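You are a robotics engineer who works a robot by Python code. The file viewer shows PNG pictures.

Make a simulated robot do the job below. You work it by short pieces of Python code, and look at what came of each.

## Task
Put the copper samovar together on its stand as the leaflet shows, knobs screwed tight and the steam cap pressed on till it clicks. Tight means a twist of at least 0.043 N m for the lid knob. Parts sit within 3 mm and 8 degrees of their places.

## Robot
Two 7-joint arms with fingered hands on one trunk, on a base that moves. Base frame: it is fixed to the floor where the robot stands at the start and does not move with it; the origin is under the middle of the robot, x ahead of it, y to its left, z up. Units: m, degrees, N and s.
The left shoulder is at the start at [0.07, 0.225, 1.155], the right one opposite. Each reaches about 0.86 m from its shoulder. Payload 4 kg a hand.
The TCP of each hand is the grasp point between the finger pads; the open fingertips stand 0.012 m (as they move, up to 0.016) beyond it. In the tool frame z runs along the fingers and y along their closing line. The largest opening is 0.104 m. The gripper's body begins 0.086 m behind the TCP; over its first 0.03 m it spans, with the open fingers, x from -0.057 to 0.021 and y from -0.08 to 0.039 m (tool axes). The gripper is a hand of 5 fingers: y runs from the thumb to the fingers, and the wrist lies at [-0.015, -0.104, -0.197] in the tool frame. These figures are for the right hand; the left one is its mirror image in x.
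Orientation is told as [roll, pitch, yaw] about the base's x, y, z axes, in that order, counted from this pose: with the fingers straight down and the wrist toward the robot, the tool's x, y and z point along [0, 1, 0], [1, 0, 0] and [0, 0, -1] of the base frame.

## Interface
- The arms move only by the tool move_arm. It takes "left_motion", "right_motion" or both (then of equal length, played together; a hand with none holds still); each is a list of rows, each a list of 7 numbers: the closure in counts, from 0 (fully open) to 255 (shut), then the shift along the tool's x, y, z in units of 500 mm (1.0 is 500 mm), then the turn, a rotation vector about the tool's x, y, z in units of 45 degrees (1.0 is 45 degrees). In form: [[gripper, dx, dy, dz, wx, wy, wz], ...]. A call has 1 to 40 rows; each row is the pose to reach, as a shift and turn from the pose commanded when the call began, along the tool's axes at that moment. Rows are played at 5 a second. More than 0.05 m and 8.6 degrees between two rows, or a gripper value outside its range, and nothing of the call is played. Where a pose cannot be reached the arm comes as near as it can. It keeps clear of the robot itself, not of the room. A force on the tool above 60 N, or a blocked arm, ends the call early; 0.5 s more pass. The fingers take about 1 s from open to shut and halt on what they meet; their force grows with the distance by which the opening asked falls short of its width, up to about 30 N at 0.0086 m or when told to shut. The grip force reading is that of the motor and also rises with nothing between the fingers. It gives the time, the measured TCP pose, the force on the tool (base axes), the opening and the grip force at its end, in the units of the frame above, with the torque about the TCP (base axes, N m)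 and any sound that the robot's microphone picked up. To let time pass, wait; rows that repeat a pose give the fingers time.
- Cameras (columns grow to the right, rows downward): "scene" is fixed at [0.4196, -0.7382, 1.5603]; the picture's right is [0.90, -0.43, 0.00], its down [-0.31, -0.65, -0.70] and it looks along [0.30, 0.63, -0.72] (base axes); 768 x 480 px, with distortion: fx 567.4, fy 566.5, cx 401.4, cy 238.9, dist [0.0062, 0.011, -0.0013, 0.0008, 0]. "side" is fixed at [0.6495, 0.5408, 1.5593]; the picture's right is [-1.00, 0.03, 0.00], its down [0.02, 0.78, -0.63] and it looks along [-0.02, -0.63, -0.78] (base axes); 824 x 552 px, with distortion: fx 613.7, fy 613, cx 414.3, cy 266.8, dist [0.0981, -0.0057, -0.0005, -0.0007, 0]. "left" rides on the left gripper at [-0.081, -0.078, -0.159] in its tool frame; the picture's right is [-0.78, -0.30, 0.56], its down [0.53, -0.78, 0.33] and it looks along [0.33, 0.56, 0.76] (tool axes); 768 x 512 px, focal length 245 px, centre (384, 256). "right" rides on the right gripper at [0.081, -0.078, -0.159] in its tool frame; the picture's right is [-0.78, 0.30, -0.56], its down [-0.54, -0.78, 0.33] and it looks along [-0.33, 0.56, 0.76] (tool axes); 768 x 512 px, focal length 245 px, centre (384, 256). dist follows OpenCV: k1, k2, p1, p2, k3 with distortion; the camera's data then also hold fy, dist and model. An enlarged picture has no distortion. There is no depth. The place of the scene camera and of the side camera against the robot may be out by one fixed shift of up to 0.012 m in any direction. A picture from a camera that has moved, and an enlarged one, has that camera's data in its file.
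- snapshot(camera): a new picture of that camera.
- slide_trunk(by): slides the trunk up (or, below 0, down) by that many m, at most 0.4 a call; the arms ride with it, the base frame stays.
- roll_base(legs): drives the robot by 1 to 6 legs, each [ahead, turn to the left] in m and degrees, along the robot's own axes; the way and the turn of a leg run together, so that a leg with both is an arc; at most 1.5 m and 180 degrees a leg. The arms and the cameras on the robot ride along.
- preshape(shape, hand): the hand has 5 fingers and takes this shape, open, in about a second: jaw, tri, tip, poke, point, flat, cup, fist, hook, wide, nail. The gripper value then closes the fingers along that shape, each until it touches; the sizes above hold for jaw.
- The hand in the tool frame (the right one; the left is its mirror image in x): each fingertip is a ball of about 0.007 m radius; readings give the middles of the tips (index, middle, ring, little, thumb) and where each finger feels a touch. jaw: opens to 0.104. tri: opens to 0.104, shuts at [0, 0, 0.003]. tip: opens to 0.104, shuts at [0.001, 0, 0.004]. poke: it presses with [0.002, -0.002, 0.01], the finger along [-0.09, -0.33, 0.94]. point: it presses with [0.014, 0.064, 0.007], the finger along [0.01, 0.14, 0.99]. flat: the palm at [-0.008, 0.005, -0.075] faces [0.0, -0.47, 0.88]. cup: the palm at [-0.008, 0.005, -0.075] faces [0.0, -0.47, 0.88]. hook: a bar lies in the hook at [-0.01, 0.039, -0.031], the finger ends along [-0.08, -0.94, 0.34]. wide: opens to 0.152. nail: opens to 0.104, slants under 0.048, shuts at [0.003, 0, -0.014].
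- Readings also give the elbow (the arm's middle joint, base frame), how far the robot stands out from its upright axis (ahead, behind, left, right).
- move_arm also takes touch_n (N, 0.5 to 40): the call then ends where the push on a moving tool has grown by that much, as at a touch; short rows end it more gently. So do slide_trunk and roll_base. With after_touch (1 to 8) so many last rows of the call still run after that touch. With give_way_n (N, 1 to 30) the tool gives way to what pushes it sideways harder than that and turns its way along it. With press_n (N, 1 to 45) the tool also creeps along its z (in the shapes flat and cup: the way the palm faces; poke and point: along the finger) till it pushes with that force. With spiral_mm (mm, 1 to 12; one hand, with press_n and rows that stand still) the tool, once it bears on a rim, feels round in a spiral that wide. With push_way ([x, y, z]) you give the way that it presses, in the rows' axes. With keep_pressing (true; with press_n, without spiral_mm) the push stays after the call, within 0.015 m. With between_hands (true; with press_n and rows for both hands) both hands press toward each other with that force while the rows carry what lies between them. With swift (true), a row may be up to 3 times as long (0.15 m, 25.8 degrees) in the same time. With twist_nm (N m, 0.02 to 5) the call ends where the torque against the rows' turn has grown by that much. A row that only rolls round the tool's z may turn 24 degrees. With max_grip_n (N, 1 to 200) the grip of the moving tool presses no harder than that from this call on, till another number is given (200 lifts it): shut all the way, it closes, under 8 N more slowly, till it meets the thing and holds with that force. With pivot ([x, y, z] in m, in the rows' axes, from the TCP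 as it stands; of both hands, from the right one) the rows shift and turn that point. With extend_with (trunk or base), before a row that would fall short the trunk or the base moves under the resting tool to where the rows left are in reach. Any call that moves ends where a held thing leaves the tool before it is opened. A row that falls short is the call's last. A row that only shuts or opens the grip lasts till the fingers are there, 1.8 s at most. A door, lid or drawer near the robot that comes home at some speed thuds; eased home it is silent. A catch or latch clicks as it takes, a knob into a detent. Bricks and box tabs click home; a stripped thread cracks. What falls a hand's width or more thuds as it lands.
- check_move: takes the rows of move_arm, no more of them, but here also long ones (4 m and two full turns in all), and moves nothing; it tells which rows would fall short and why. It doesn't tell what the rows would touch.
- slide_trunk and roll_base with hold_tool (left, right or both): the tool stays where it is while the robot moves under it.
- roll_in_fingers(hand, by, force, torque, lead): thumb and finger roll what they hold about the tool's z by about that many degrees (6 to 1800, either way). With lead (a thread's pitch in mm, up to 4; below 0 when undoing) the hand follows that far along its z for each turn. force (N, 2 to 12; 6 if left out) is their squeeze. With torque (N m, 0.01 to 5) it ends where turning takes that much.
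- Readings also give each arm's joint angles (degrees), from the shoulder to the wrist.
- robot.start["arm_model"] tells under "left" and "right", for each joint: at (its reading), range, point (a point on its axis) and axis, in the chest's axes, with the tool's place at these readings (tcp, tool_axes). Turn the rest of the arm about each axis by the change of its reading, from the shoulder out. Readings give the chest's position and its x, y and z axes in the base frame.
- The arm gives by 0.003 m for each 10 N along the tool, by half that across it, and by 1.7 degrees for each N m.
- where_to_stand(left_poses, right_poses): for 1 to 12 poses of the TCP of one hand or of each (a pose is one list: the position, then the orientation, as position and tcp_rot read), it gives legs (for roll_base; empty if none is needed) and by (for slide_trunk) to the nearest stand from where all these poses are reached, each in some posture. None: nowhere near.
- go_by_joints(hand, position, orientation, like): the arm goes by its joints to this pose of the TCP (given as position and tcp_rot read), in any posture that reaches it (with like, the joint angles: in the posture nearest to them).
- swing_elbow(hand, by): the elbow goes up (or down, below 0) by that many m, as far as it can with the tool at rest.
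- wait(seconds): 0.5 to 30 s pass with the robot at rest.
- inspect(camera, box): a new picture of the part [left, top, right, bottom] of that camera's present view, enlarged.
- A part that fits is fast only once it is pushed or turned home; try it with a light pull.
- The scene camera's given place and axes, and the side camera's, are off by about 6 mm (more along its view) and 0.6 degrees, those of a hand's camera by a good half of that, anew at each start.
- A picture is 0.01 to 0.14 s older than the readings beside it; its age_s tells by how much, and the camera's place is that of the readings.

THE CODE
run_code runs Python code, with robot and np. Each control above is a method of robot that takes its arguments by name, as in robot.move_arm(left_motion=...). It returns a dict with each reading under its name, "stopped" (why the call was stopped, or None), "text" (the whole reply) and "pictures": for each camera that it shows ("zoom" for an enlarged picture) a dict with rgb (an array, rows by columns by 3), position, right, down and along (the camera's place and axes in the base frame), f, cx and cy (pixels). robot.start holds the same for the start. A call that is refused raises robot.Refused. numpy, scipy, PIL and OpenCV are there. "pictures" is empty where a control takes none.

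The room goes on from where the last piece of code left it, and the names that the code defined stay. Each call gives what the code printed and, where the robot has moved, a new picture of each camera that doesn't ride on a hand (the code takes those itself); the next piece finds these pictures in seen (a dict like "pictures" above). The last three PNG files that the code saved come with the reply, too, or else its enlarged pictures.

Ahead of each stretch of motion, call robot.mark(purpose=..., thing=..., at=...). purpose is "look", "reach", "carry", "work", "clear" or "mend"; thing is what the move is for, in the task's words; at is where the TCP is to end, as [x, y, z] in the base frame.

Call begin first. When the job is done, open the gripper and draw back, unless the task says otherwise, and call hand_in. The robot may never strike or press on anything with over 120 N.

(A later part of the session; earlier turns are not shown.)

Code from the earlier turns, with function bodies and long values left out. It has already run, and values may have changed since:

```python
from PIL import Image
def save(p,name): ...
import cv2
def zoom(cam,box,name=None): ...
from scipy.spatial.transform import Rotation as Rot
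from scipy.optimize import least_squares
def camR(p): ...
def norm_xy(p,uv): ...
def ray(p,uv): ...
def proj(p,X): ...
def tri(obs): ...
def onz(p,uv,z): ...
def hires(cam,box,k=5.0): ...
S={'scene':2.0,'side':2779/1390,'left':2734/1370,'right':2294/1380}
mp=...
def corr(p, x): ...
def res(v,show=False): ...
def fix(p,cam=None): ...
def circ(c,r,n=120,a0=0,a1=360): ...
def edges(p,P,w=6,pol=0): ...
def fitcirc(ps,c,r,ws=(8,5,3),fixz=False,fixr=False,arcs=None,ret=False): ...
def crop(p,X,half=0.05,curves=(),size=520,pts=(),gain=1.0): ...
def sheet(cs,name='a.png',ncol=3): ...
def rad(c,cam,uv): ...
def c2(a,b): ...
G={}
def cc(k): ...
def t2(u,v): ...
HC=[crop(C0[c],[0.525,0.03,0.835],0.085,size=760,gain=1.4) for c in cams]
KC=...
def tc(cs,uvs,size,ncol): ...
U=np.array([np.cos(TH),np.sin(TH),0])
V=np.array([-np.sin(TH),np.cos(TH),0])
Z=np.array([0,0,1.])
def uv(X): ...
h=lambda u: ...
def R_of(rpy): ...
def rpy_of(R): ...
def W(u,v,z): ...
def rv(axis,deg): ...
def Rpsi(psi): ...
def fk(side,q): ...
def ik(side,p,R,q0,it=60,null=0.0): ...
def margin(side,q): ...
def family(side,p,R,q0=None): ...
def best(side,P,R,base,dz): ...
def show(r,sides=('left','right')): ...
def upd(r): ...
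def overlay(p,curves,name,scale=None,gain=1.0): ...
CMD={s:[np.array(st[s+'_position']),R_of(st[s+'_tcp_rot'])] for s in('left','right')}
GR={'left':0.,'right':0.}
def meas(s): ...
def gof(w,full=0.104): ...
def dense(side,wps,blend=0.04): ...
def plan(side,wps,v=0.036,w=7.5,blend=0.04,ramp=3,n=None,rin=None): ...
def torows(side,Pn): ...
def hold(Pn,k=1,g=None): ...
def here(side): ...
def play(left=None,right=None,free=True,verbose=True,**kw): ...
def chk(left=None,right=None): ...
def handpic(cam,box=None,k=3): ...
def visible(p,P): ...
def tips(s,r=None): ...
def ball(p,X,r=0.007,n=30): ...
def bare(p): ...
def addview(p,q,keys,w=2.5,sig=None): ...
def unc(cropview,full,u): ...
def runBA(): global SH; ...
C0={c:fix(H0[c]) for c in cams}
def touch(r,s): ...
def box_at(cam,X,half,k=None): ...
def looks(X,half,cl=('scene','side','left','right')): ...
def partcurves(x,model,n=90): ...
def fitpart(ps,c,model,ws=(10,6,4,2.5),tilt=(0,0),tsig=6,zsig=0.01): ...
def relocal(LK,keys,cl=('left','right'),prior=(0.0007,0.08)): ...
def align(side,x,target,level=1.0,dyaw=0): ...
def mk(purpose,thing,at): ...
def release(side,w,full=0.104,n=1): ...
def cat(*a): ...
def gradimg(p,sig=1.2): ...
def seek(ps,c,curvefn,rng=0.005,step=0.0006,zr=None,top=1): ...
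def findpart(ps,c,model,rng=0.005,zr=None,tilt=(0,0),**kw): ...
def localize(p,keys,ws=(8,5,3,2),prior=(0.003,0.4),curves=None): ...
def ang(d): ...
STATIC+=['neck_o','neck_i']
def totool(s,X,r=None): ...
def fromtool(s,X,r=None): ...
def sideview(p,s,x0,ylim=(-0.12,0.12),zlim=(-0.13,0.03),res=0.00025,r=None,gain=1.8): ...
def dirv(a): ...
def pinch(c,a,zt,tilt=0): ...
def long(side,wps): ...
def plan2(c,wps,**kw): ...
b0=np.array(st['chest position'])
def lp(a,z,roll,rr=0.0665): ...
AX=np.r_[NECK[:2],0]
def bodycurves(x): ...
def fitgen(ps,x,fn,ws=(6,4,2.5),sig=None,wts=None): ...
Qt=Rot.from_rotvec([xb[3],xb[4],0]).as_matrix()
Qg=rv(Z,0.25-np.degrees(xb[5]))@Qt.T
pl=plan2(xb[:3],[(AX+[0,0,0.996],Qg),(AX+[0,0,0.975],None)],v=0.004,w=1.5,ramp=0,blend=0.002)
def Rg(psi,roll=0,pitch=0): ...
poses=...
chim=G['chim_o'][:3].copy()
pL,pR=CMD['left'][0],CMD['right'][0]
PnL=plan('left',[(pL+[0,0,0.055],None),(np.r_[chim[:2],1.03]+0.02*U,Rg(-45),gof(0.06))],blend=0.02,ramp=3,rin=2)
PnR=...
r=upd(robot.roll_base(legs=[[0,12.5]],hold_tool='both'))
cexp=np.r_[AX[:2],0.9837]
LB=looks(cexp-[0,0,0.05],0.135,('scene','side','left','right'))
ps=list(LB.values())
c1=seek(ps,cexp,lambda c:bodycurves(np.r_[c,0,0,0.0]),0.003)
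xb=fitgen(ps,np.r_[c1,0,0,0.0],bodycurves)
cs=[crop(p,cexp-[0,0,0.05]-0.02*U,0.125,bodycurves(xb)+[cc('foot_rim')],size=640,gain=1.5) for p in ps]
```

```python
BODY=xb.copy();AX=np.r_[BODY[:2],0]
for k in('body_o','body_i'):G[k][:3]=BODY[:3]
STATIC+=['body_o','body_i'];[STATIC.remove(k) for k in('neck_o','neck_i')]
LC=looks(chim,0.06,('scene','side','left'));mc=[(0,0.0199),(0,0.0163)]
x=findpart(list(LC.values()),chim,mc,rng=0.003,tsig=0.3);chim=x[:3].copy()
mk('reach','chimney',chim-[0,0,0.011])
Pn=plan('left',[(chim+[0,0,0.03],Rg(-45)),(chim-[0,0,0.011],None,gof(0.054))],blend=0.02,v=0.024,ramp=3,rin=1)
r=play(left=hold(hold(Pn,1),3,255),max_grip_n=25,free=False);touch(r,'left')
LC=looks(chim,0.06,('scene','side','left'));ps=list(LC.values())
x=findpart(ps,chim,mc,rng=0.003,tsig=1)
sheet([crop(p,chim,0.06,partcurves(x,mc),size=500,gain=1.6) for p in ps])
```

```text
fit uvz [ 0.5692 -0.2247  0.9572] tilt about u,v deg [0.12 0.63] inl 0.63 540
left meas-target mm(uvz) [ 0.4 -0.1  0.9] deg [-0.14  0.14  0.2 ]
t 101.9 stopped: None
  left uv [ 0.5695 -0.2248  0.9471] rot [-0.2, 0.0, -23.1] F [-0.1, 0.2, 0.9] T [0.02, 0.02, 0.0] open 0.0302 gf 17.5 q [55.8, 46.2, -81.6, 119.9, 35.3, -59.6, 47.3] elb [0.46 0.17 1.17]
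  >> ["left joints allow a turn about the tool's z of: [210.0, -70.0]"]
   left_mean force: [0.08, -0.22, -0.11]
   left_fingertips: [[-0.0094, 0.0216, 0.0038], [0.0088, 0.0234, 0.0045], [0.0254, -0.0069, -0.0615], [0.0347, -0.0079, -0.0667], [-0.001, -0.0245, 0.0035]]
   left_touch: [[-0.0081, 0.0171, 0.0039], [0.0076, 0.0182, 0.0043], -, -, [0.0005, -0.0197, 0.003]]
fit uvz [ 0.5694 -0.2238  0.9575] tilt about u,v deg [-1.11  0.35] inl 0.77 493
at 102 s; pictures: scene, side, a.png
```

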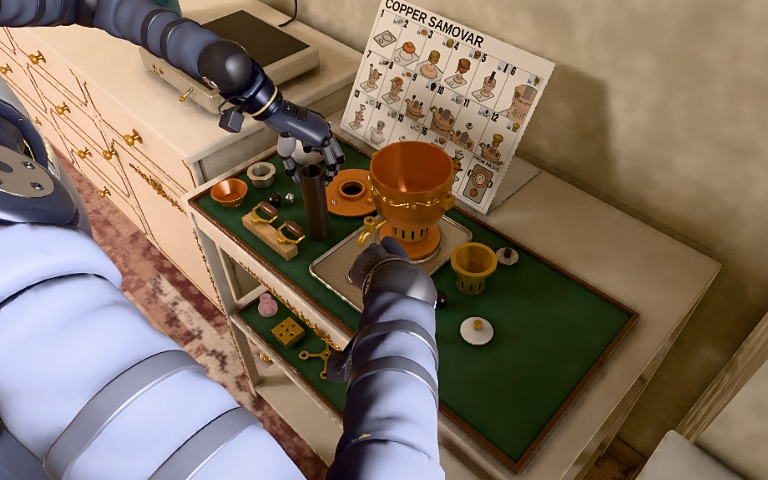

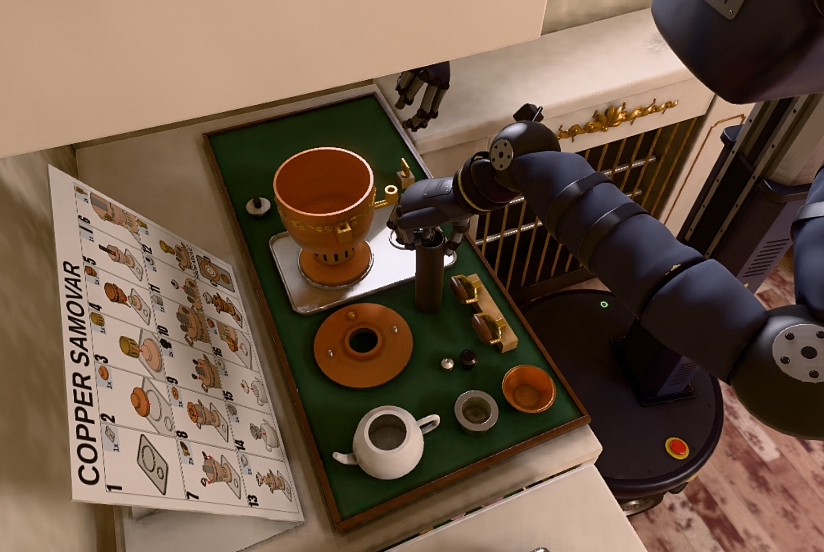

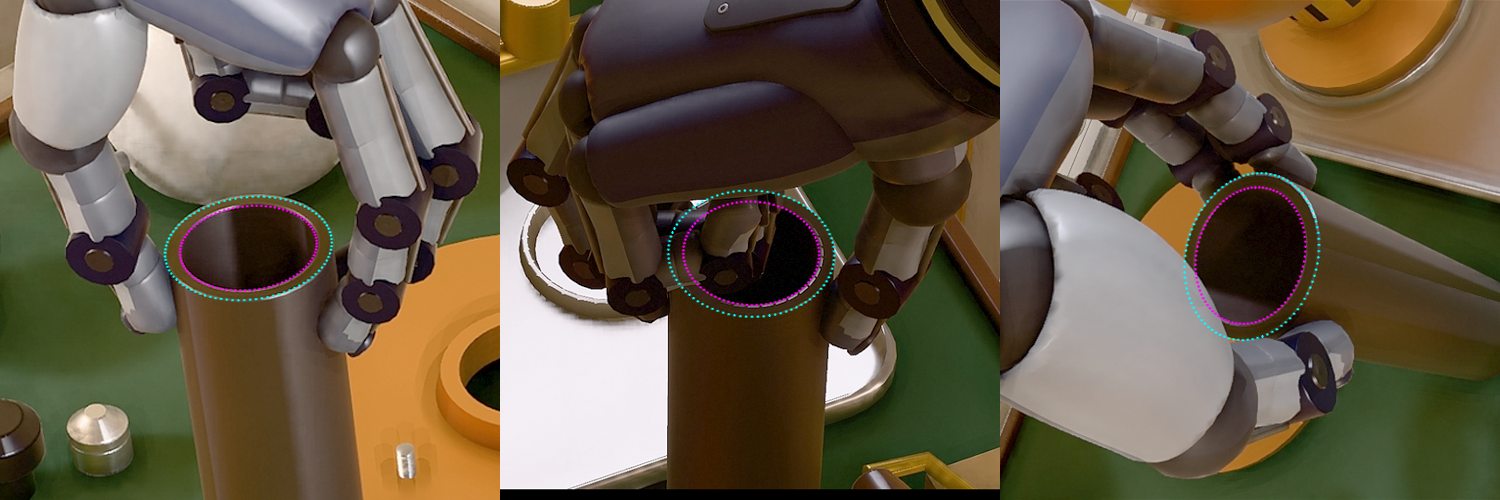

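```python
mk('carry','chimney',AX+[0,0,1.015])
p0=CMD['left'][0];off=p0-x[:3];off[2]=0
Pn=plan('left',[(p0+[0,0,0.205],None),(AX+off+[0,0,1.152],None),(AX+off+[0,0,1.05],None)],blend=[0.05,0.03],v=0.034,ramp=4)
chk(left=Pn);r=play(left=Pn);touch(r,'left');tp=meas('left')[0]
[STATIC.remove(k) for k in('chim_o','chim_i')]
LC=looks(AX+[0,0,0.99],0.11,('scene','side','left'));relocal(LC,STATIC);ps=list(LC.values())
def chimcurves(x,ps_=None):
    R=Rot.from_rotvec([x[3],x[4],0]).as_matrix();return [circ([0,0,0],r_,60)@R.T+x[:3] for r_ in(0.0199,0.0163)]
def sil(p,x,r_,z0,z1,n=40):
    R=Rot.from_rotvec([x[3],x[4],0]).as_matrix();c=R.T@(p['position']-x[:3]);a=np.arctan2(c[1],c[0]);b=np.arccos(r_/np.hypot(c[0],c[1]))
    return [np.c_[np.full(n,r_*np.cos(a+s*b)),np.full(n,r_*np.sin(a+s*b)),np.linspace(z0,z1,n)]@R.T+x[:3] for s in(1,-1)]
def fitper(ps,x,fn,ws=(8,5,3,2.5),sig=None):
    x=np.array(x,float);x0=x.copy();sig=np.array(sig if sig is not None else [0.01]*3+[0.1]*(len(x)-3))
    for w in ws:
        E=[[edges(p,P,w) for P in fn(p,x)] for p in ps]
        def f(x):
            return np.r_[np.concatenate([(((proj(p,P)-e)*n).sum(1))[ok] for p,Ep in zip(ps,E) for P,(e,n,ok) in zip(fn(p,x),Ep)]),np.tile((x-x0)/sig*0.2,25)]
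        x=least_squares(f,x,loss='cauchy',f_scale=0.8,x_scale=0.001).x
    rr=f(x)[:-25*len(x)]
    print('fit uvz',uv(x[:3]).round(4),'tilt u,v',np.degrees(uv([x[3],x[4],0]))[:2].round(2),'yaw',np.degrees(x[5:]).round(2),'inl',(np.abs(rr)<1.2).mean().round(2),len(rr))
    return x
x=findpart(ps,tp+[0,0,0.0103],mc,rng=0.004,tsig=1)
cf=lambda p,x:chimcurves(x)+sil(p,x,0.0199,-0.02,-0.14 if p['cam']=='left' else -0.12)
x=fitper(ps,x,cf)
print('bottom off',(uv(x[:3]+Rot.from_rotvec([x[3],x[4],0]).as_matrix()@[0,0,-0.148]-AX)*1000).round(1))
sheet([crop(p,AX+[0,0,0.99],0.1,cf(p,x)+[partcurves(x,[(-0.148,0.0199)])[0],circ(AX+[0,0,0.888],0.024,60)],size=660,gain=1.6) for p in ps])
```

```text
check 18 rows: every row is in reach
left fingertips at the last pose, as now bent (base frame): [[0.772, -0.103, 1.046], [0.78, -0.086, 1.046], [0.759, -0.06, 1.111], [0.762, -0.05, 1.117], [0.733, -0.076, 1.047]]
left meas-target mm(uvz) [ 0.2 -0.3 -1.2] deg [-0.14  0.14  0.2 ]
t 106.1 stopped: None
  left uv [ 0.6707 -0.3596  1.0488] rot [-0.2, 0.0, -23.1] F [0.3, 0.2, -2.2] T [-0.05, 0.02, 0.01] open 0.0288 gf 24.9 q [73.7, 21.2, -77.7, 91.5, 53.2, -66.1, 38.0] elb [0.53 0.03 1.22]
  >> ["left joints allow a turn about the tool's z of: [100.0, -130.0]"]
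   left_fingertips: [[-0.0081, 0.0219, 0.0037], [0.0092, 0.0224, 0.0043], [0.0251, -0.0042, -0.0666], [0.0366, -0.0054, -0.0707], [0.0001, -0.0239, 0.0027]]
   left_touch: [[-0.0065, 0.017, 0.0041], [0.0092, 0.0184, 0.004], -, -, [0.0014, -0.0204, 0.003]]
left reloc [0.6 0.4 0.2] [-0.   -0.01  0.01] [  0.81 879.  ]
fit uvz [ 0.6724 -0.3577  1.0604] tilt about u,v deg [-0.67  0.51] inl 0.76 526
fit uvz [ 0.6724 -0.3577  1.0603] tilt u,v [-0.58  0.06] yaw [] inl 0.75 588
bottom off [  1.6  -0.8 912.3]
at 106 s; pictures: scene, side, a.png
```

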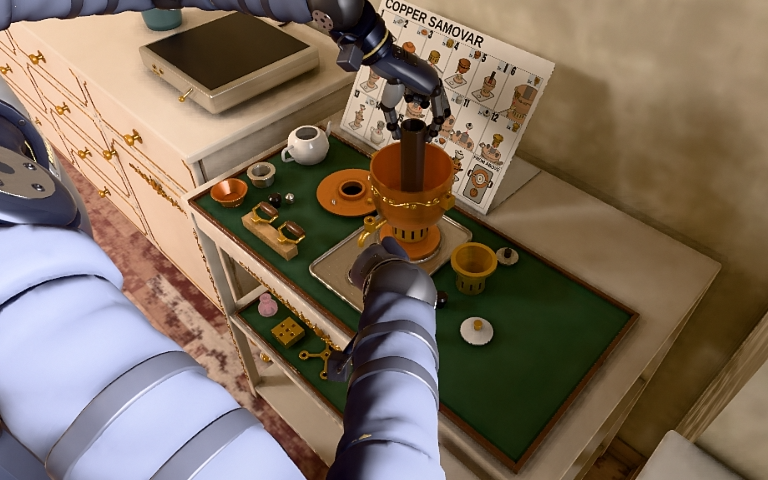

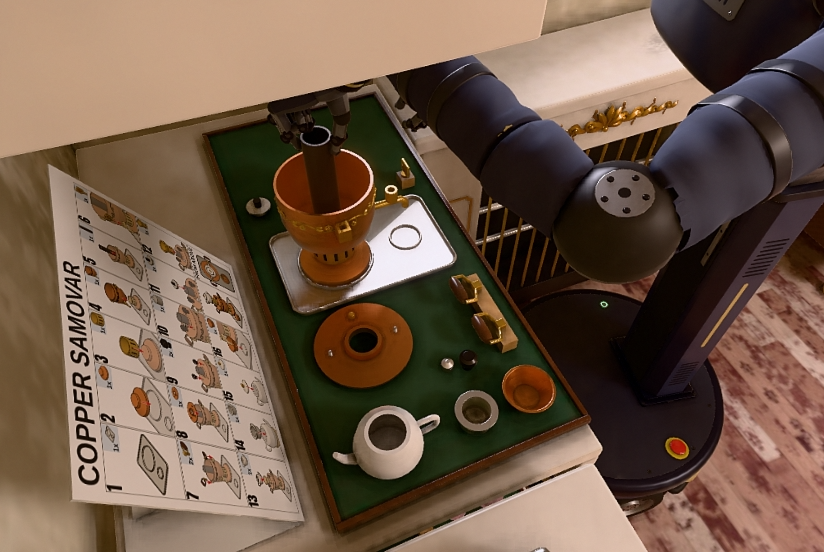

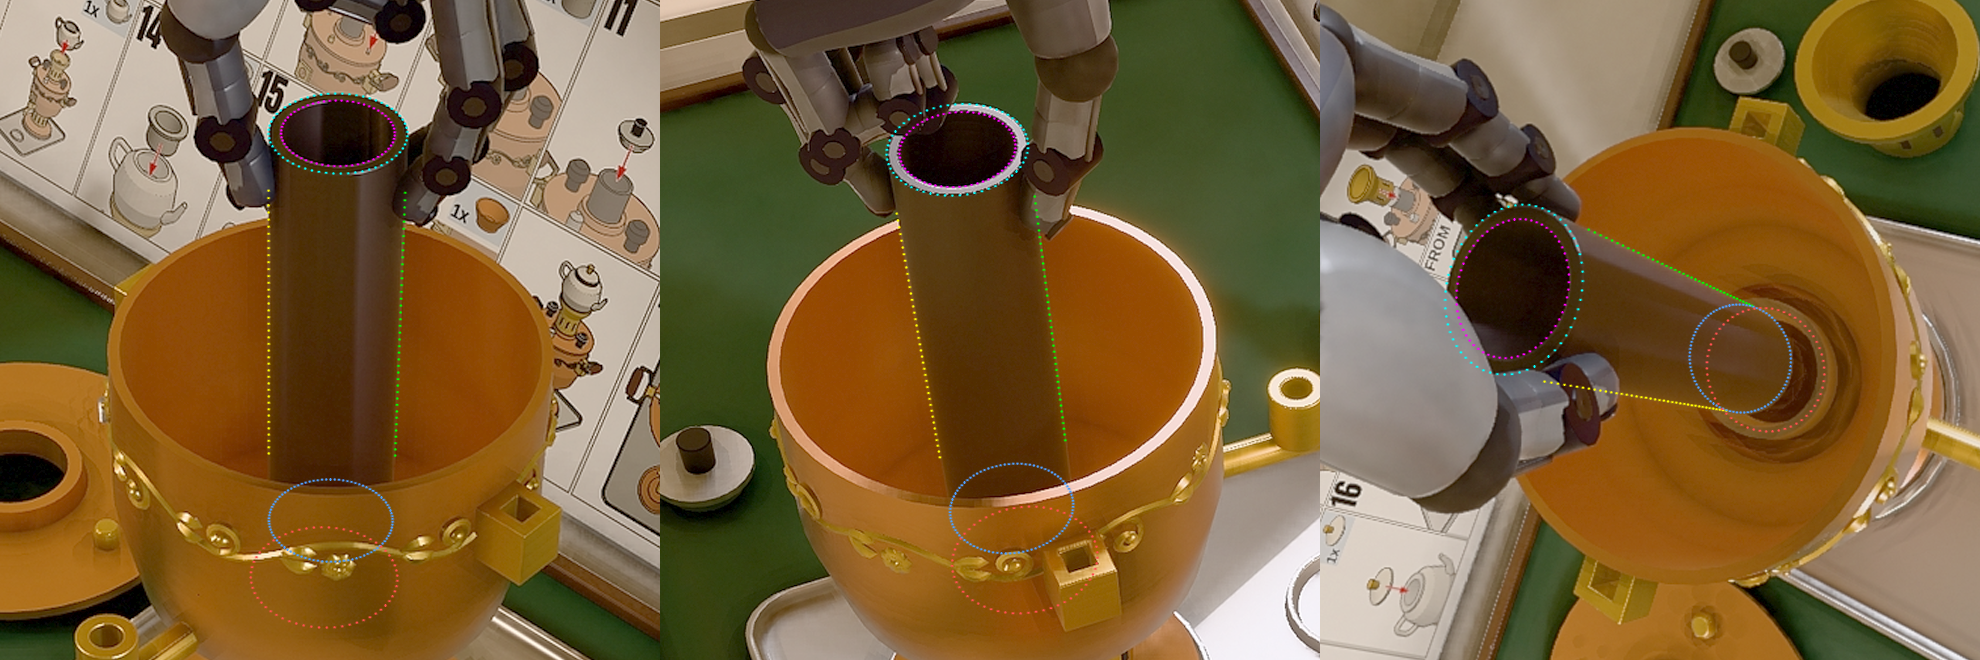

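```python
pA,RA=align('left',x,AX+[0,0,1.045])
r=play(left=plan('left',[(pA,RA)],v=0.008,ramp=0),verbose=False,free=False)
r=play(left=plan('left',[(pA-[0,0,0.032],None)],v=0.005,ramp=0),touch_n=5);tp=meas('left')[0]
LC=looks(AX+[0,0,0.97],0.1,('scene','side','left'));relocal(LC,STATIC);ps=list(LC.values())
x=findpart(ps,tp+[0,0,0.0113],mc,rng=0.004,tsig=1)
cf=lambda p,x:chimcurves(x)+sil(p,x,0.0199,-0.02,-0.13 if p['cam']=='left' else -0.085)
x=fitper(ps,x,cf)
print('bottom off',(uv(x[:3]+Rot.from_rotvec([x[3],x[4],0]).as_matrix()@[0,0,-0.148]-AX)*1000).round(1))
sheet([crop(p,AX+[0,0,0.97],0.09,cf(p,x)+[partcurves(x,[(-0.148,0.0199)])[0]],size=660,gain=1.6) for p in ps])
```

```text
left meas-target mm(uvz) [-0.2  1.7 16.7] deg [0.11 0.22 0.23]
t 108.5 stopped: stopped in row 6 (left hand): the force on the tool changed by as much as was asked; the commanded pose now lies on the row's line, as far along as the tool got
  left uv [ 0.6686 -0.3582  1.0189] rot [0.3, 0.6, -23.0] F [-1.6, 0.0, -0.1] T [-0.03, 0.0, -0.02] open 0.029 gf 25.3 q [71.5, 20.7, -79.9, 90.2, 50.6, -63.6, 38.6] elb [0.53 0.02 1.2 ]
  >> ["left joints allow a turn about the tool's z of: [100.0, -130.0]", "stopped in row 6 (left hand): the force on the tool changed by as much as was asked; the commanded pose now lies on the row's line, as far along as the tool got"]
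left reloc [ 0.8 -1.  -0.3] [ 0.04 -0.02  0.01] [  0.78 694.  ]
fit uvz [ 0.6709 -0.3585  1.0296] tilt about u,v deg [0.17 0.45] inl 0.72 516
fit uvz [ 0.6709 -0.3586  1.0296] tilt u,v [0.19 0.52] yaw [] inl 0.69 582
bottom off [ -1.1   0.3 881.6]
at 108 s; pictures: scene, side, a.png
```

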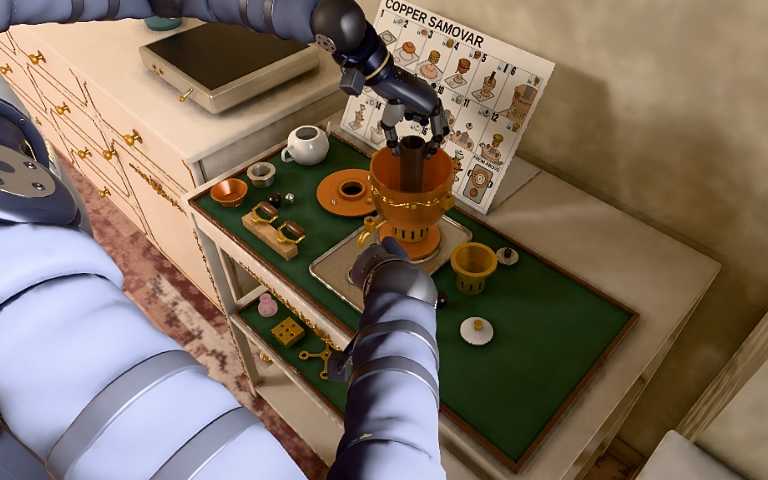

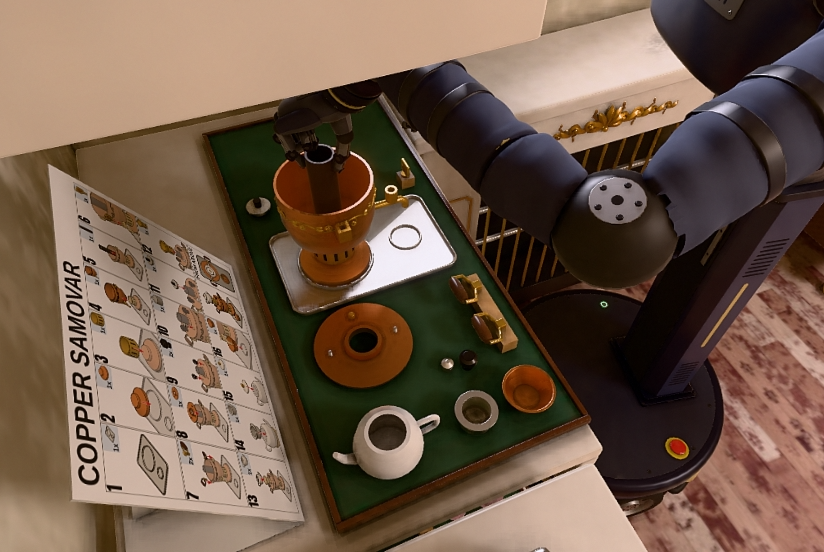

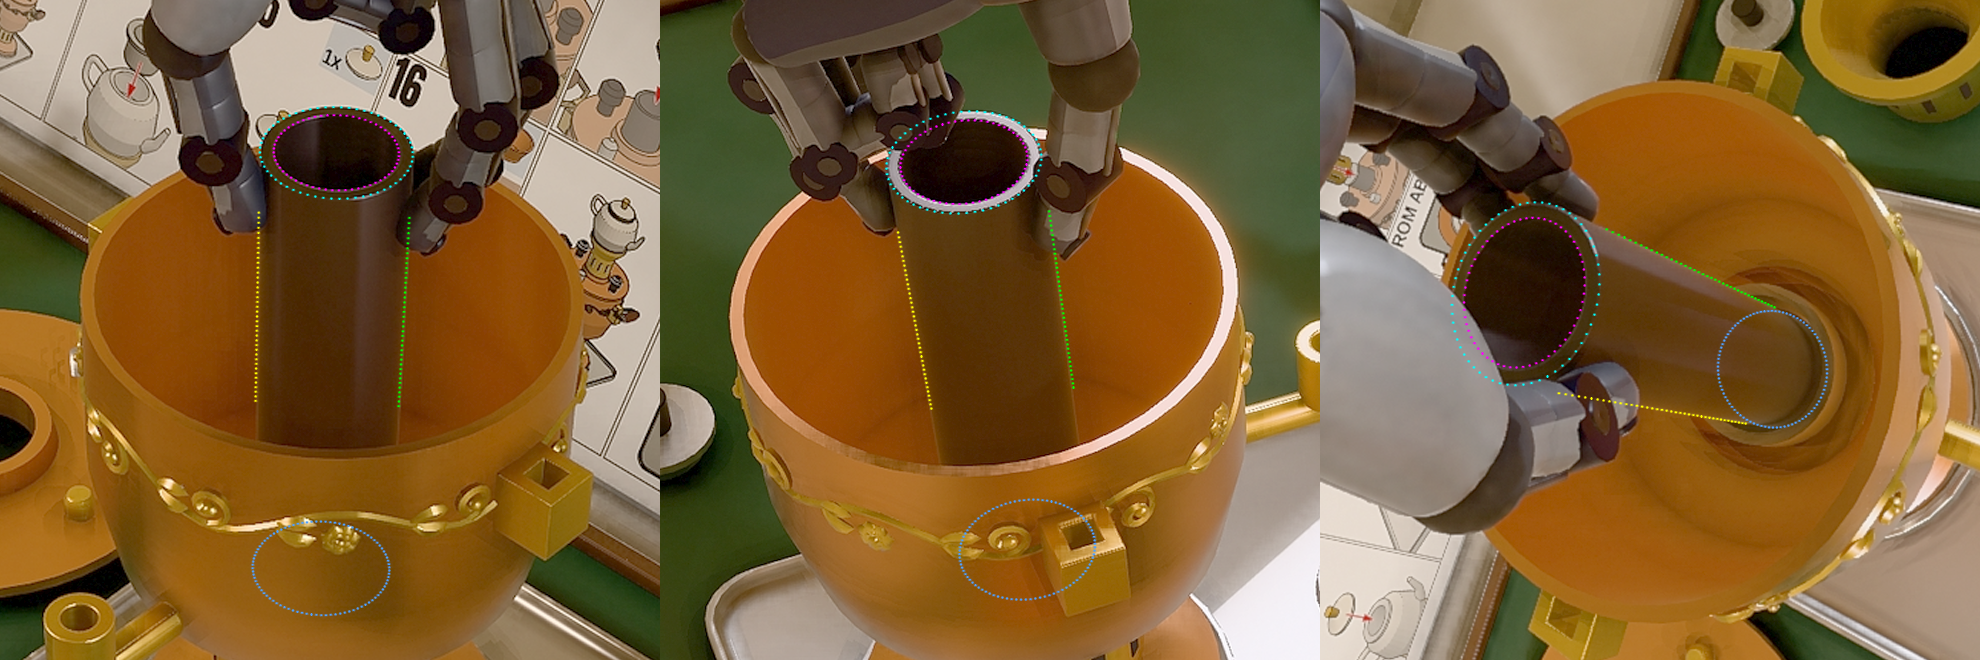

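```python
pl_=box_at('left',AX+[0,0,0.885],0.04);d_=LC['left'];raw=fix(LC['left']['raw'])
for k in('position','right','down','along'):pl_[k]=d_[k]
cp=crop(pl_,AX+[0,0,0.885],0.04,size=700,gain=1.8)
cp2=crop(pl_,AX+[0,0,0.885],0.04,[circ(AX+[0,0,0.888],0.027,90),circ(AX+[0,0,0.894],0.027,90),circ(AX+[0,0,0.894],0.0225,90),circ(AX+[0,0,0.8816],0.0199,90)],size=700,gain=1.8)
sheet([cp,cp2])
```

```text
at 108 s; pictures: a.png
```

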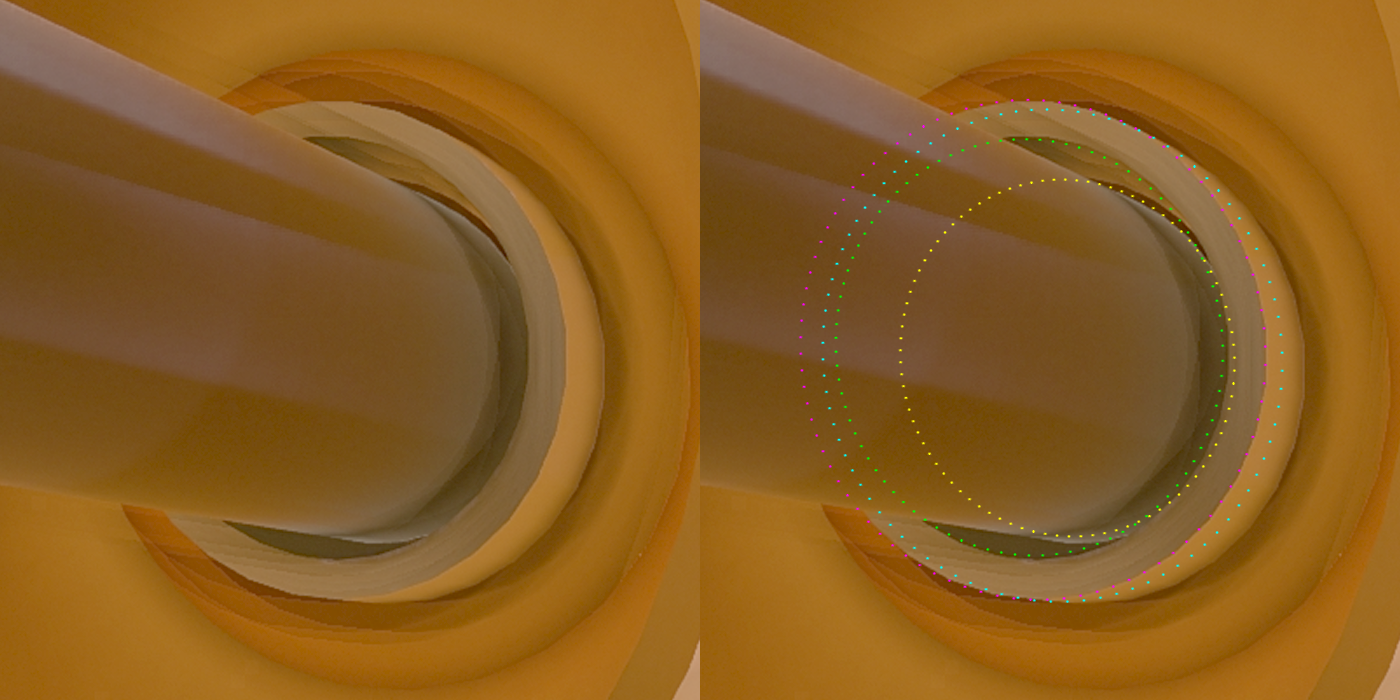

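```python
mk('clear','chimney',CMD['left'][0]+[0,0,0.05])
play(left=release('left',0.056),verbose=False,free=False)
p0=CMD['left'][0]
Pn=plan('left',[(p0+[0,0,0.06],None),(W(0.56,-0.17,1.05),Rg(-15),gof(0.04)),(W(0.53,-0.134,0.95),Rg(0),gof(0.03))],blend=[0.02,0.06],ramp=3,rin=2)
chk(left=Pn);r=play(left=Pn)
r=upd(robot.preshape(shape='tip',hand='right'));GR['right']=0.;r=upd(robot.wait(seconds=0.5));touch(r,'right');CMD['right']=list(meas('right'))
def repose(cs): return [dict(c,**{k:C0[c['cam']][k] for k in('position','right','down','along')}) for c in cs]
KC2=repose(KC);HC2=repose(HC);KP={}
for n,u in {'keyL':[(255,85),(705,205),(1137,175),(1753,130)],'keyR':[(385,187),(634,100),(1277,12),(1915,155)],
  'kb1':[(196,254),(787,333),(1190,357),None],'kb3':[(325,348),None,(1314,208),(1837,283)]}.items():
    X,e=tc(KC2[:4],u,500,4);KP[n]=X;print(n,uv(X),e)
key0=(KP['keyL']+KP['keyR'])/2
LK=looks(key0-[0,0,0.012],0.035,('scene','side','right'))
LC=looks(AX+[0,0,0.99],0.1,('scene','side','left'));relocal(LC,STATIC);ps=list(LC.values());x=fitper(ps,x,lambda p,x:chimcurves(x)+sil(p,x,0.0199,-0.005,-0.07));CH=x.copy()
cs=[crop(p,key0-[0,0,0.012],0.03,size=560,gain=1.5,pts=list(KP.values())) for p in LK.values()];sheet(cs)
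```

```text
check 13 rows: every row is in reach
left fingertips at the last pose, as now bent (base frame): [[0.579, 0.077, 0.944], [0.573, 0.093, 0.944], [0.529, 0.092, 1.005], [0.522, 0.103, 1.01], [0.51, 0.058, 0.945]]
left meas-target mm(uvz) [ 1.4 -1.6 -2.7] deg [-0.1 -0.3 -0.4]
t 113.2 stopped: None
  left uv [ 0.5314 -0.1356  0.9473] rot [-0.1, -0.3, 21.3] F [-0.4, 0.0, 0.1] T [0.0, -0.01, 0.02] open 0.0315 gf 0.1 q [51.3, 51.2, -85.5, 134.5, 17.5, -91.0, 94.2] elb [0.43 0.19 1.16]
  >> ["left joints allow a turn about the tool's z of: [270.0, -70.0]"]
   right_mean force: [0.39, -0.04, -0.02]
   right_fingertips: [[0.0012, 0.0553, 0.0023], [-0.009, -0.0033, -0.0473], [-0.0252, -0.0065, -0.0552], [-0.036, -0.0076, -0.0621], [-0.0003, -0.0597, 0.0023]]
keyL [ 0.4983 -0.4686  0.854 ] [0.7 1.4 0.7 1.1]
keyR [ 0.4985 -0.4933  0.8536] [0.6 1.  0.6 1.1]
kb1 [ 0.486  -0.4692  0.8269] [0.2 0.4 0.5]
kb3 [ 0.4866 -0.4935  0.8268] [0.6 0.7 0.4]
left reloc [-0.2 -1.7  0.6] [-0.01  0.05  0.04] [  0.87 814.  ]
fit uvz [ 0.6706 -0.3581  1.0296] tilt u,v [-0.24 -0.01] yaw [] inl 0.76 407
at 115 s; pictures: scene, side, a.png
```

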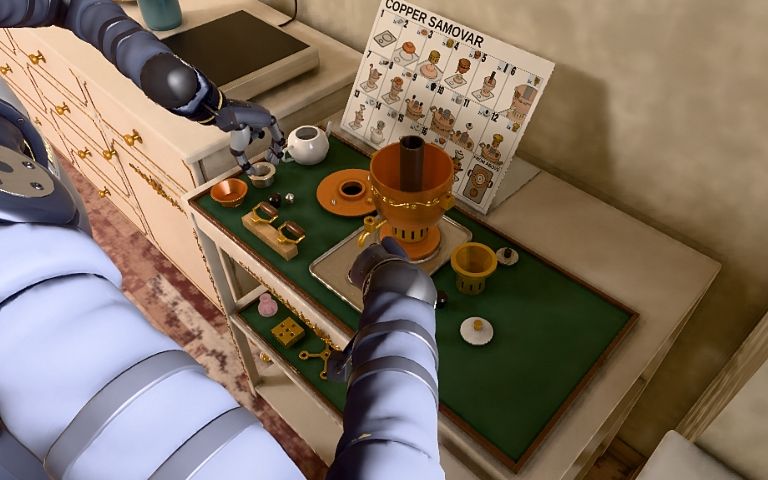

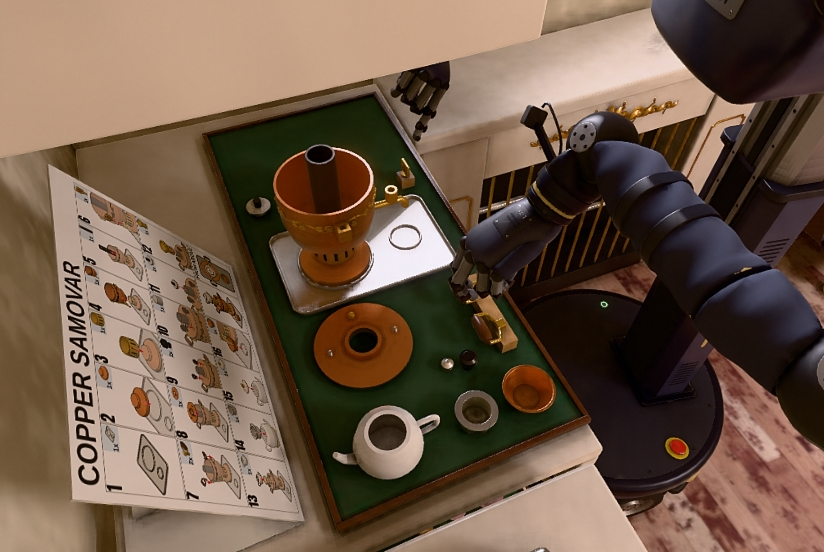

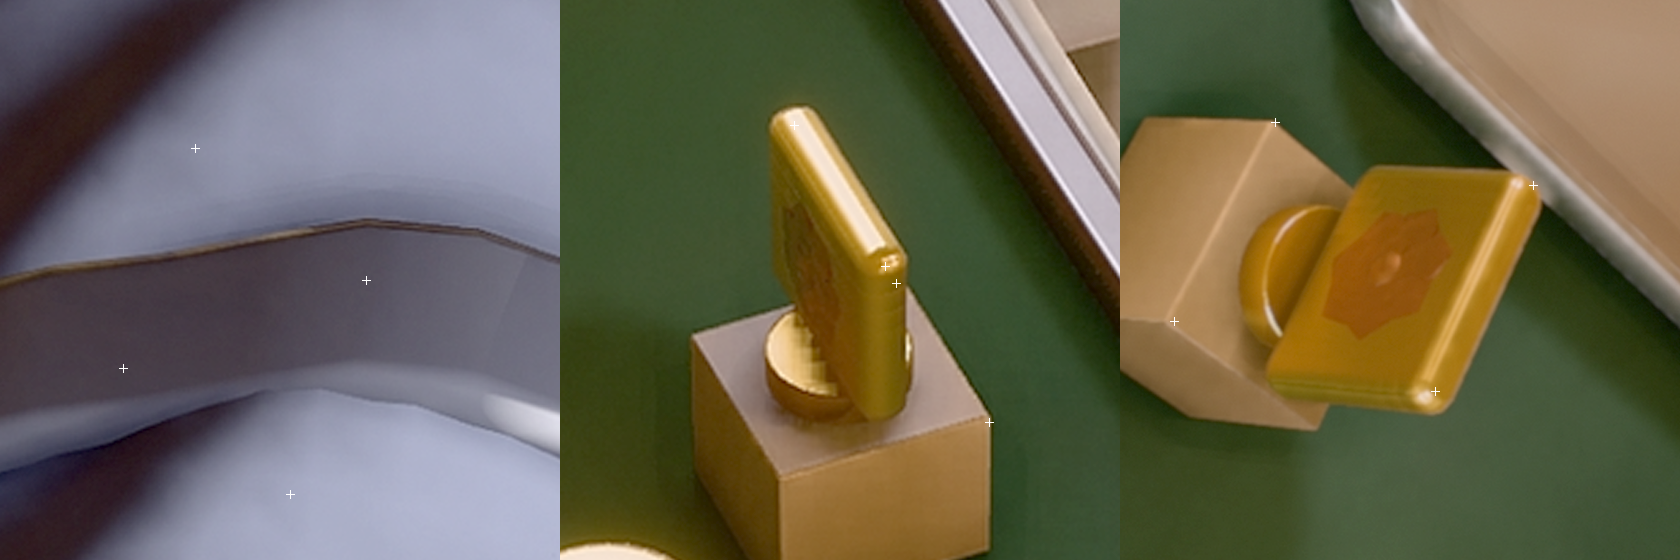

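```python
A_,B_,C_=[tri([(C0[c],np.array(u)*S[c]) for c,u in mp[n].items()])[0] for n in('lBL','lBR','lTR')]
ex=B_-A_;ey=C_-B_;Lw,Lh=np.linalg.norm(ex),np.linalg.norm(ey);print(Lw,Lh)
def leaf(p,a0,a1,b0_,b1,res=0.00012,gain=1.5):
    a=np.arange(a0*Lw,a1*Lw,res)/Lw;b=np.arange(b1*Lh,b0_*Lh,-res)/Lh;Aa,Bb=np.meshgrid(a,b)
    P=A_+Aa.reshape(-1,1)*ex+Bb.reshape(-1,1)*ey;u=proj(p,P).reshape(*Aa.shape,2).astype(np.float32)
    im=cv2.remap(np.asarray(p['rgb']).astype(np.uint8),u[...,0],u[...,1],cv2.INTER_CUBIC);return (255*(im/255.)**(1/gain)).astype(np.uint8)
Image.fromarray(leaf(C0['scene'],0.62,1.0,0.02,0.33,0.0001)).save('a.png')
Image.fromarray(np.hstack([leaf(C0['scene'],0.8,0.99,0.59,0.89,0.00012),leaf(C0['scene'],0.01,0.36,0.30,0.60,0.00012)])).save('b.png')
v1,q=fitcirc([C0['scene'],LK['side'],C0['left'],LK['right']],W(0.4985,-0.481,0.830),0.008,ws=(6,4,2));print(uv(v1[:3]),v1[3],q)
```

```text
0.4192218308113335 0.3000309395053952
[ 0.4983 -0.4811  0.8305] 0.00780044217916977 0.64
at 115 s; pictures: a.png, b.png
```

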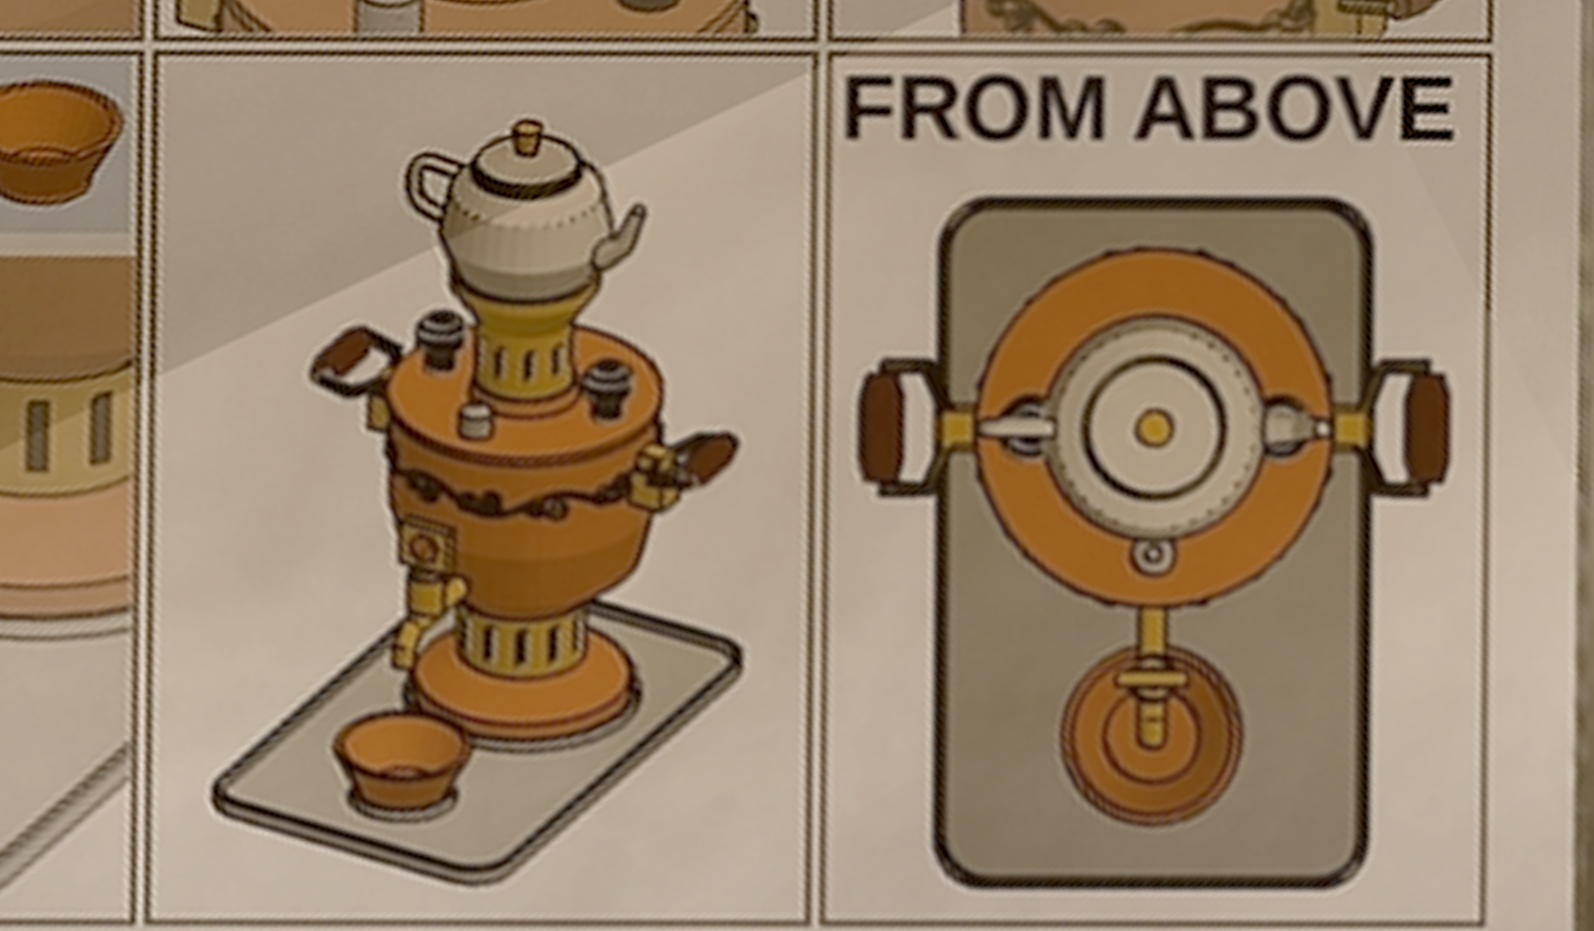

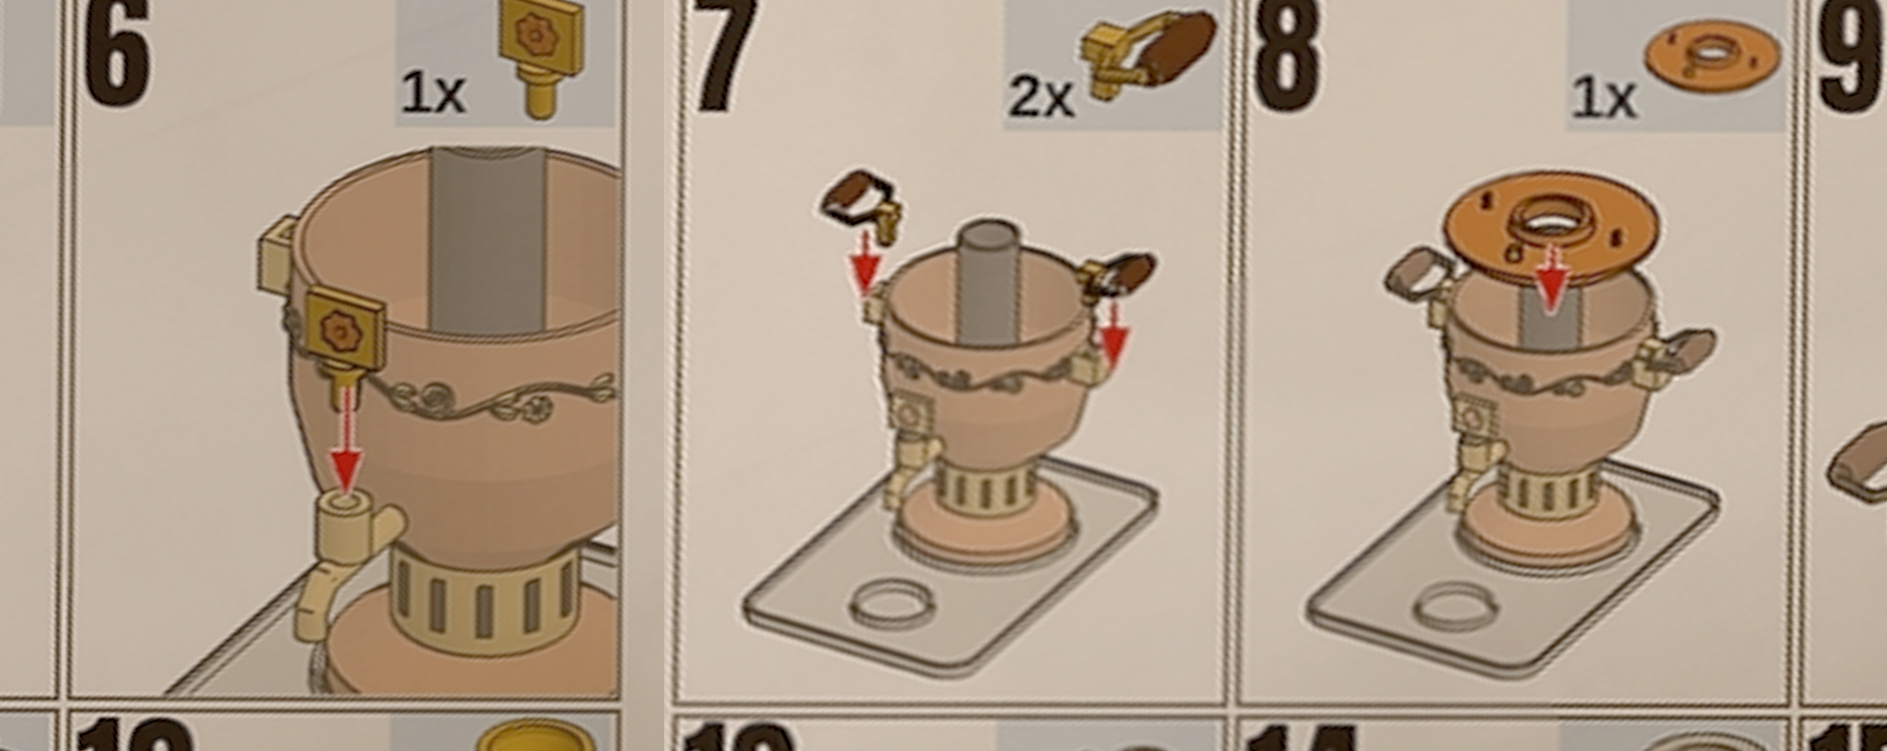

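```python
G['chim_o']=np.r_[CH[:3],0.0199];G['chim_i']=np.r_[CH[:3],0.0163];STATIC+=['chim_o','chim_i']
keyc=W(0.4983,-0.4811,0.8445);Rk=Rg(90.3,-35);Pk=keyc-Rk@[0.0005,0,0.0035]
mk('reach','tap key',Pk)
Pn=plan('right',[(Pk+[0,0,0.035],Rk,gof(0.046)),(Pk,None)],blend=0.02,v=0.02,ramp=3,rin=1)
chk(right=Pn);r=play(right=hold(Pn,1));touch(r,'right')
def tipview(s,X,half=0.035,cl=None,idx=(0,4),curves=(),pts=(),size=560,reloc=True,name='a.png'):
    cl=cl or('scene','side','left','right');LK=looks(X,half*1.1,cl);T=tips(s)[list(idx)]
    cs=[crop(p,X,half,[np.vstack([ball(p,t) for t in T])]+list(curves),size=size,gain=1.6,pts=pts) for p in LK.values()];sheet(cs,name,len(cs) if len(cs)<4 else 2);return LK,cs
LK,cs=tipview('right',keyc,cl=('side','left','right'),pts=[keyc+0.014*V,keyc-0.014*V],size=640);print([uv(t-keyc)*1000 for t in tips('right')[[0,4]]])
```

```text
check 7 rows: every row is in reach
right fingertips at the last pose, as now bent (base frame): [[0.619, -0.211, 0.845], [0.622, -0.274, 0.892], [0.632, -0.274, 0.907], [0.637, -0.273, 0.919], [0.663, -0.319, 0.846]]
right meas-target mm(uvz) [ 0.3 -0.4  1.2] deg [-0.  -0.  -0.2]
t 116.8 stopped: None
  right uv [ 0.497  -0.4815  0.8489] rot [-35.0, 0.0, 111.8] F [0.0, 0.2, -0.9] T [0.02, -0.02, 0.01] open 0.0439 gf 0.1 q [36.5, 61.0, -78.1, 106.7, 85.0, -18.9, -87.9] elb [ 0.18 -0.75  1.16]
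  >> ["right joints allow a turn about the tool's z of: [100.0, -210.0]"]
   right_fingertips: [[0.0002, 0.0297, 0.0051], [-0.0094, -0.0047, -0.0469], [-0.0252, -0.0065, -0.0552], [-0.036, -0.0076, -0.0621], [0.0, -0.0311, 0.0032]]
[array([ 1.4033, 29.3215,  0.1076]), array([  0.5835, -31.4801,   1.7787])]
at 117 s; pictures: scene, side, a.png
```

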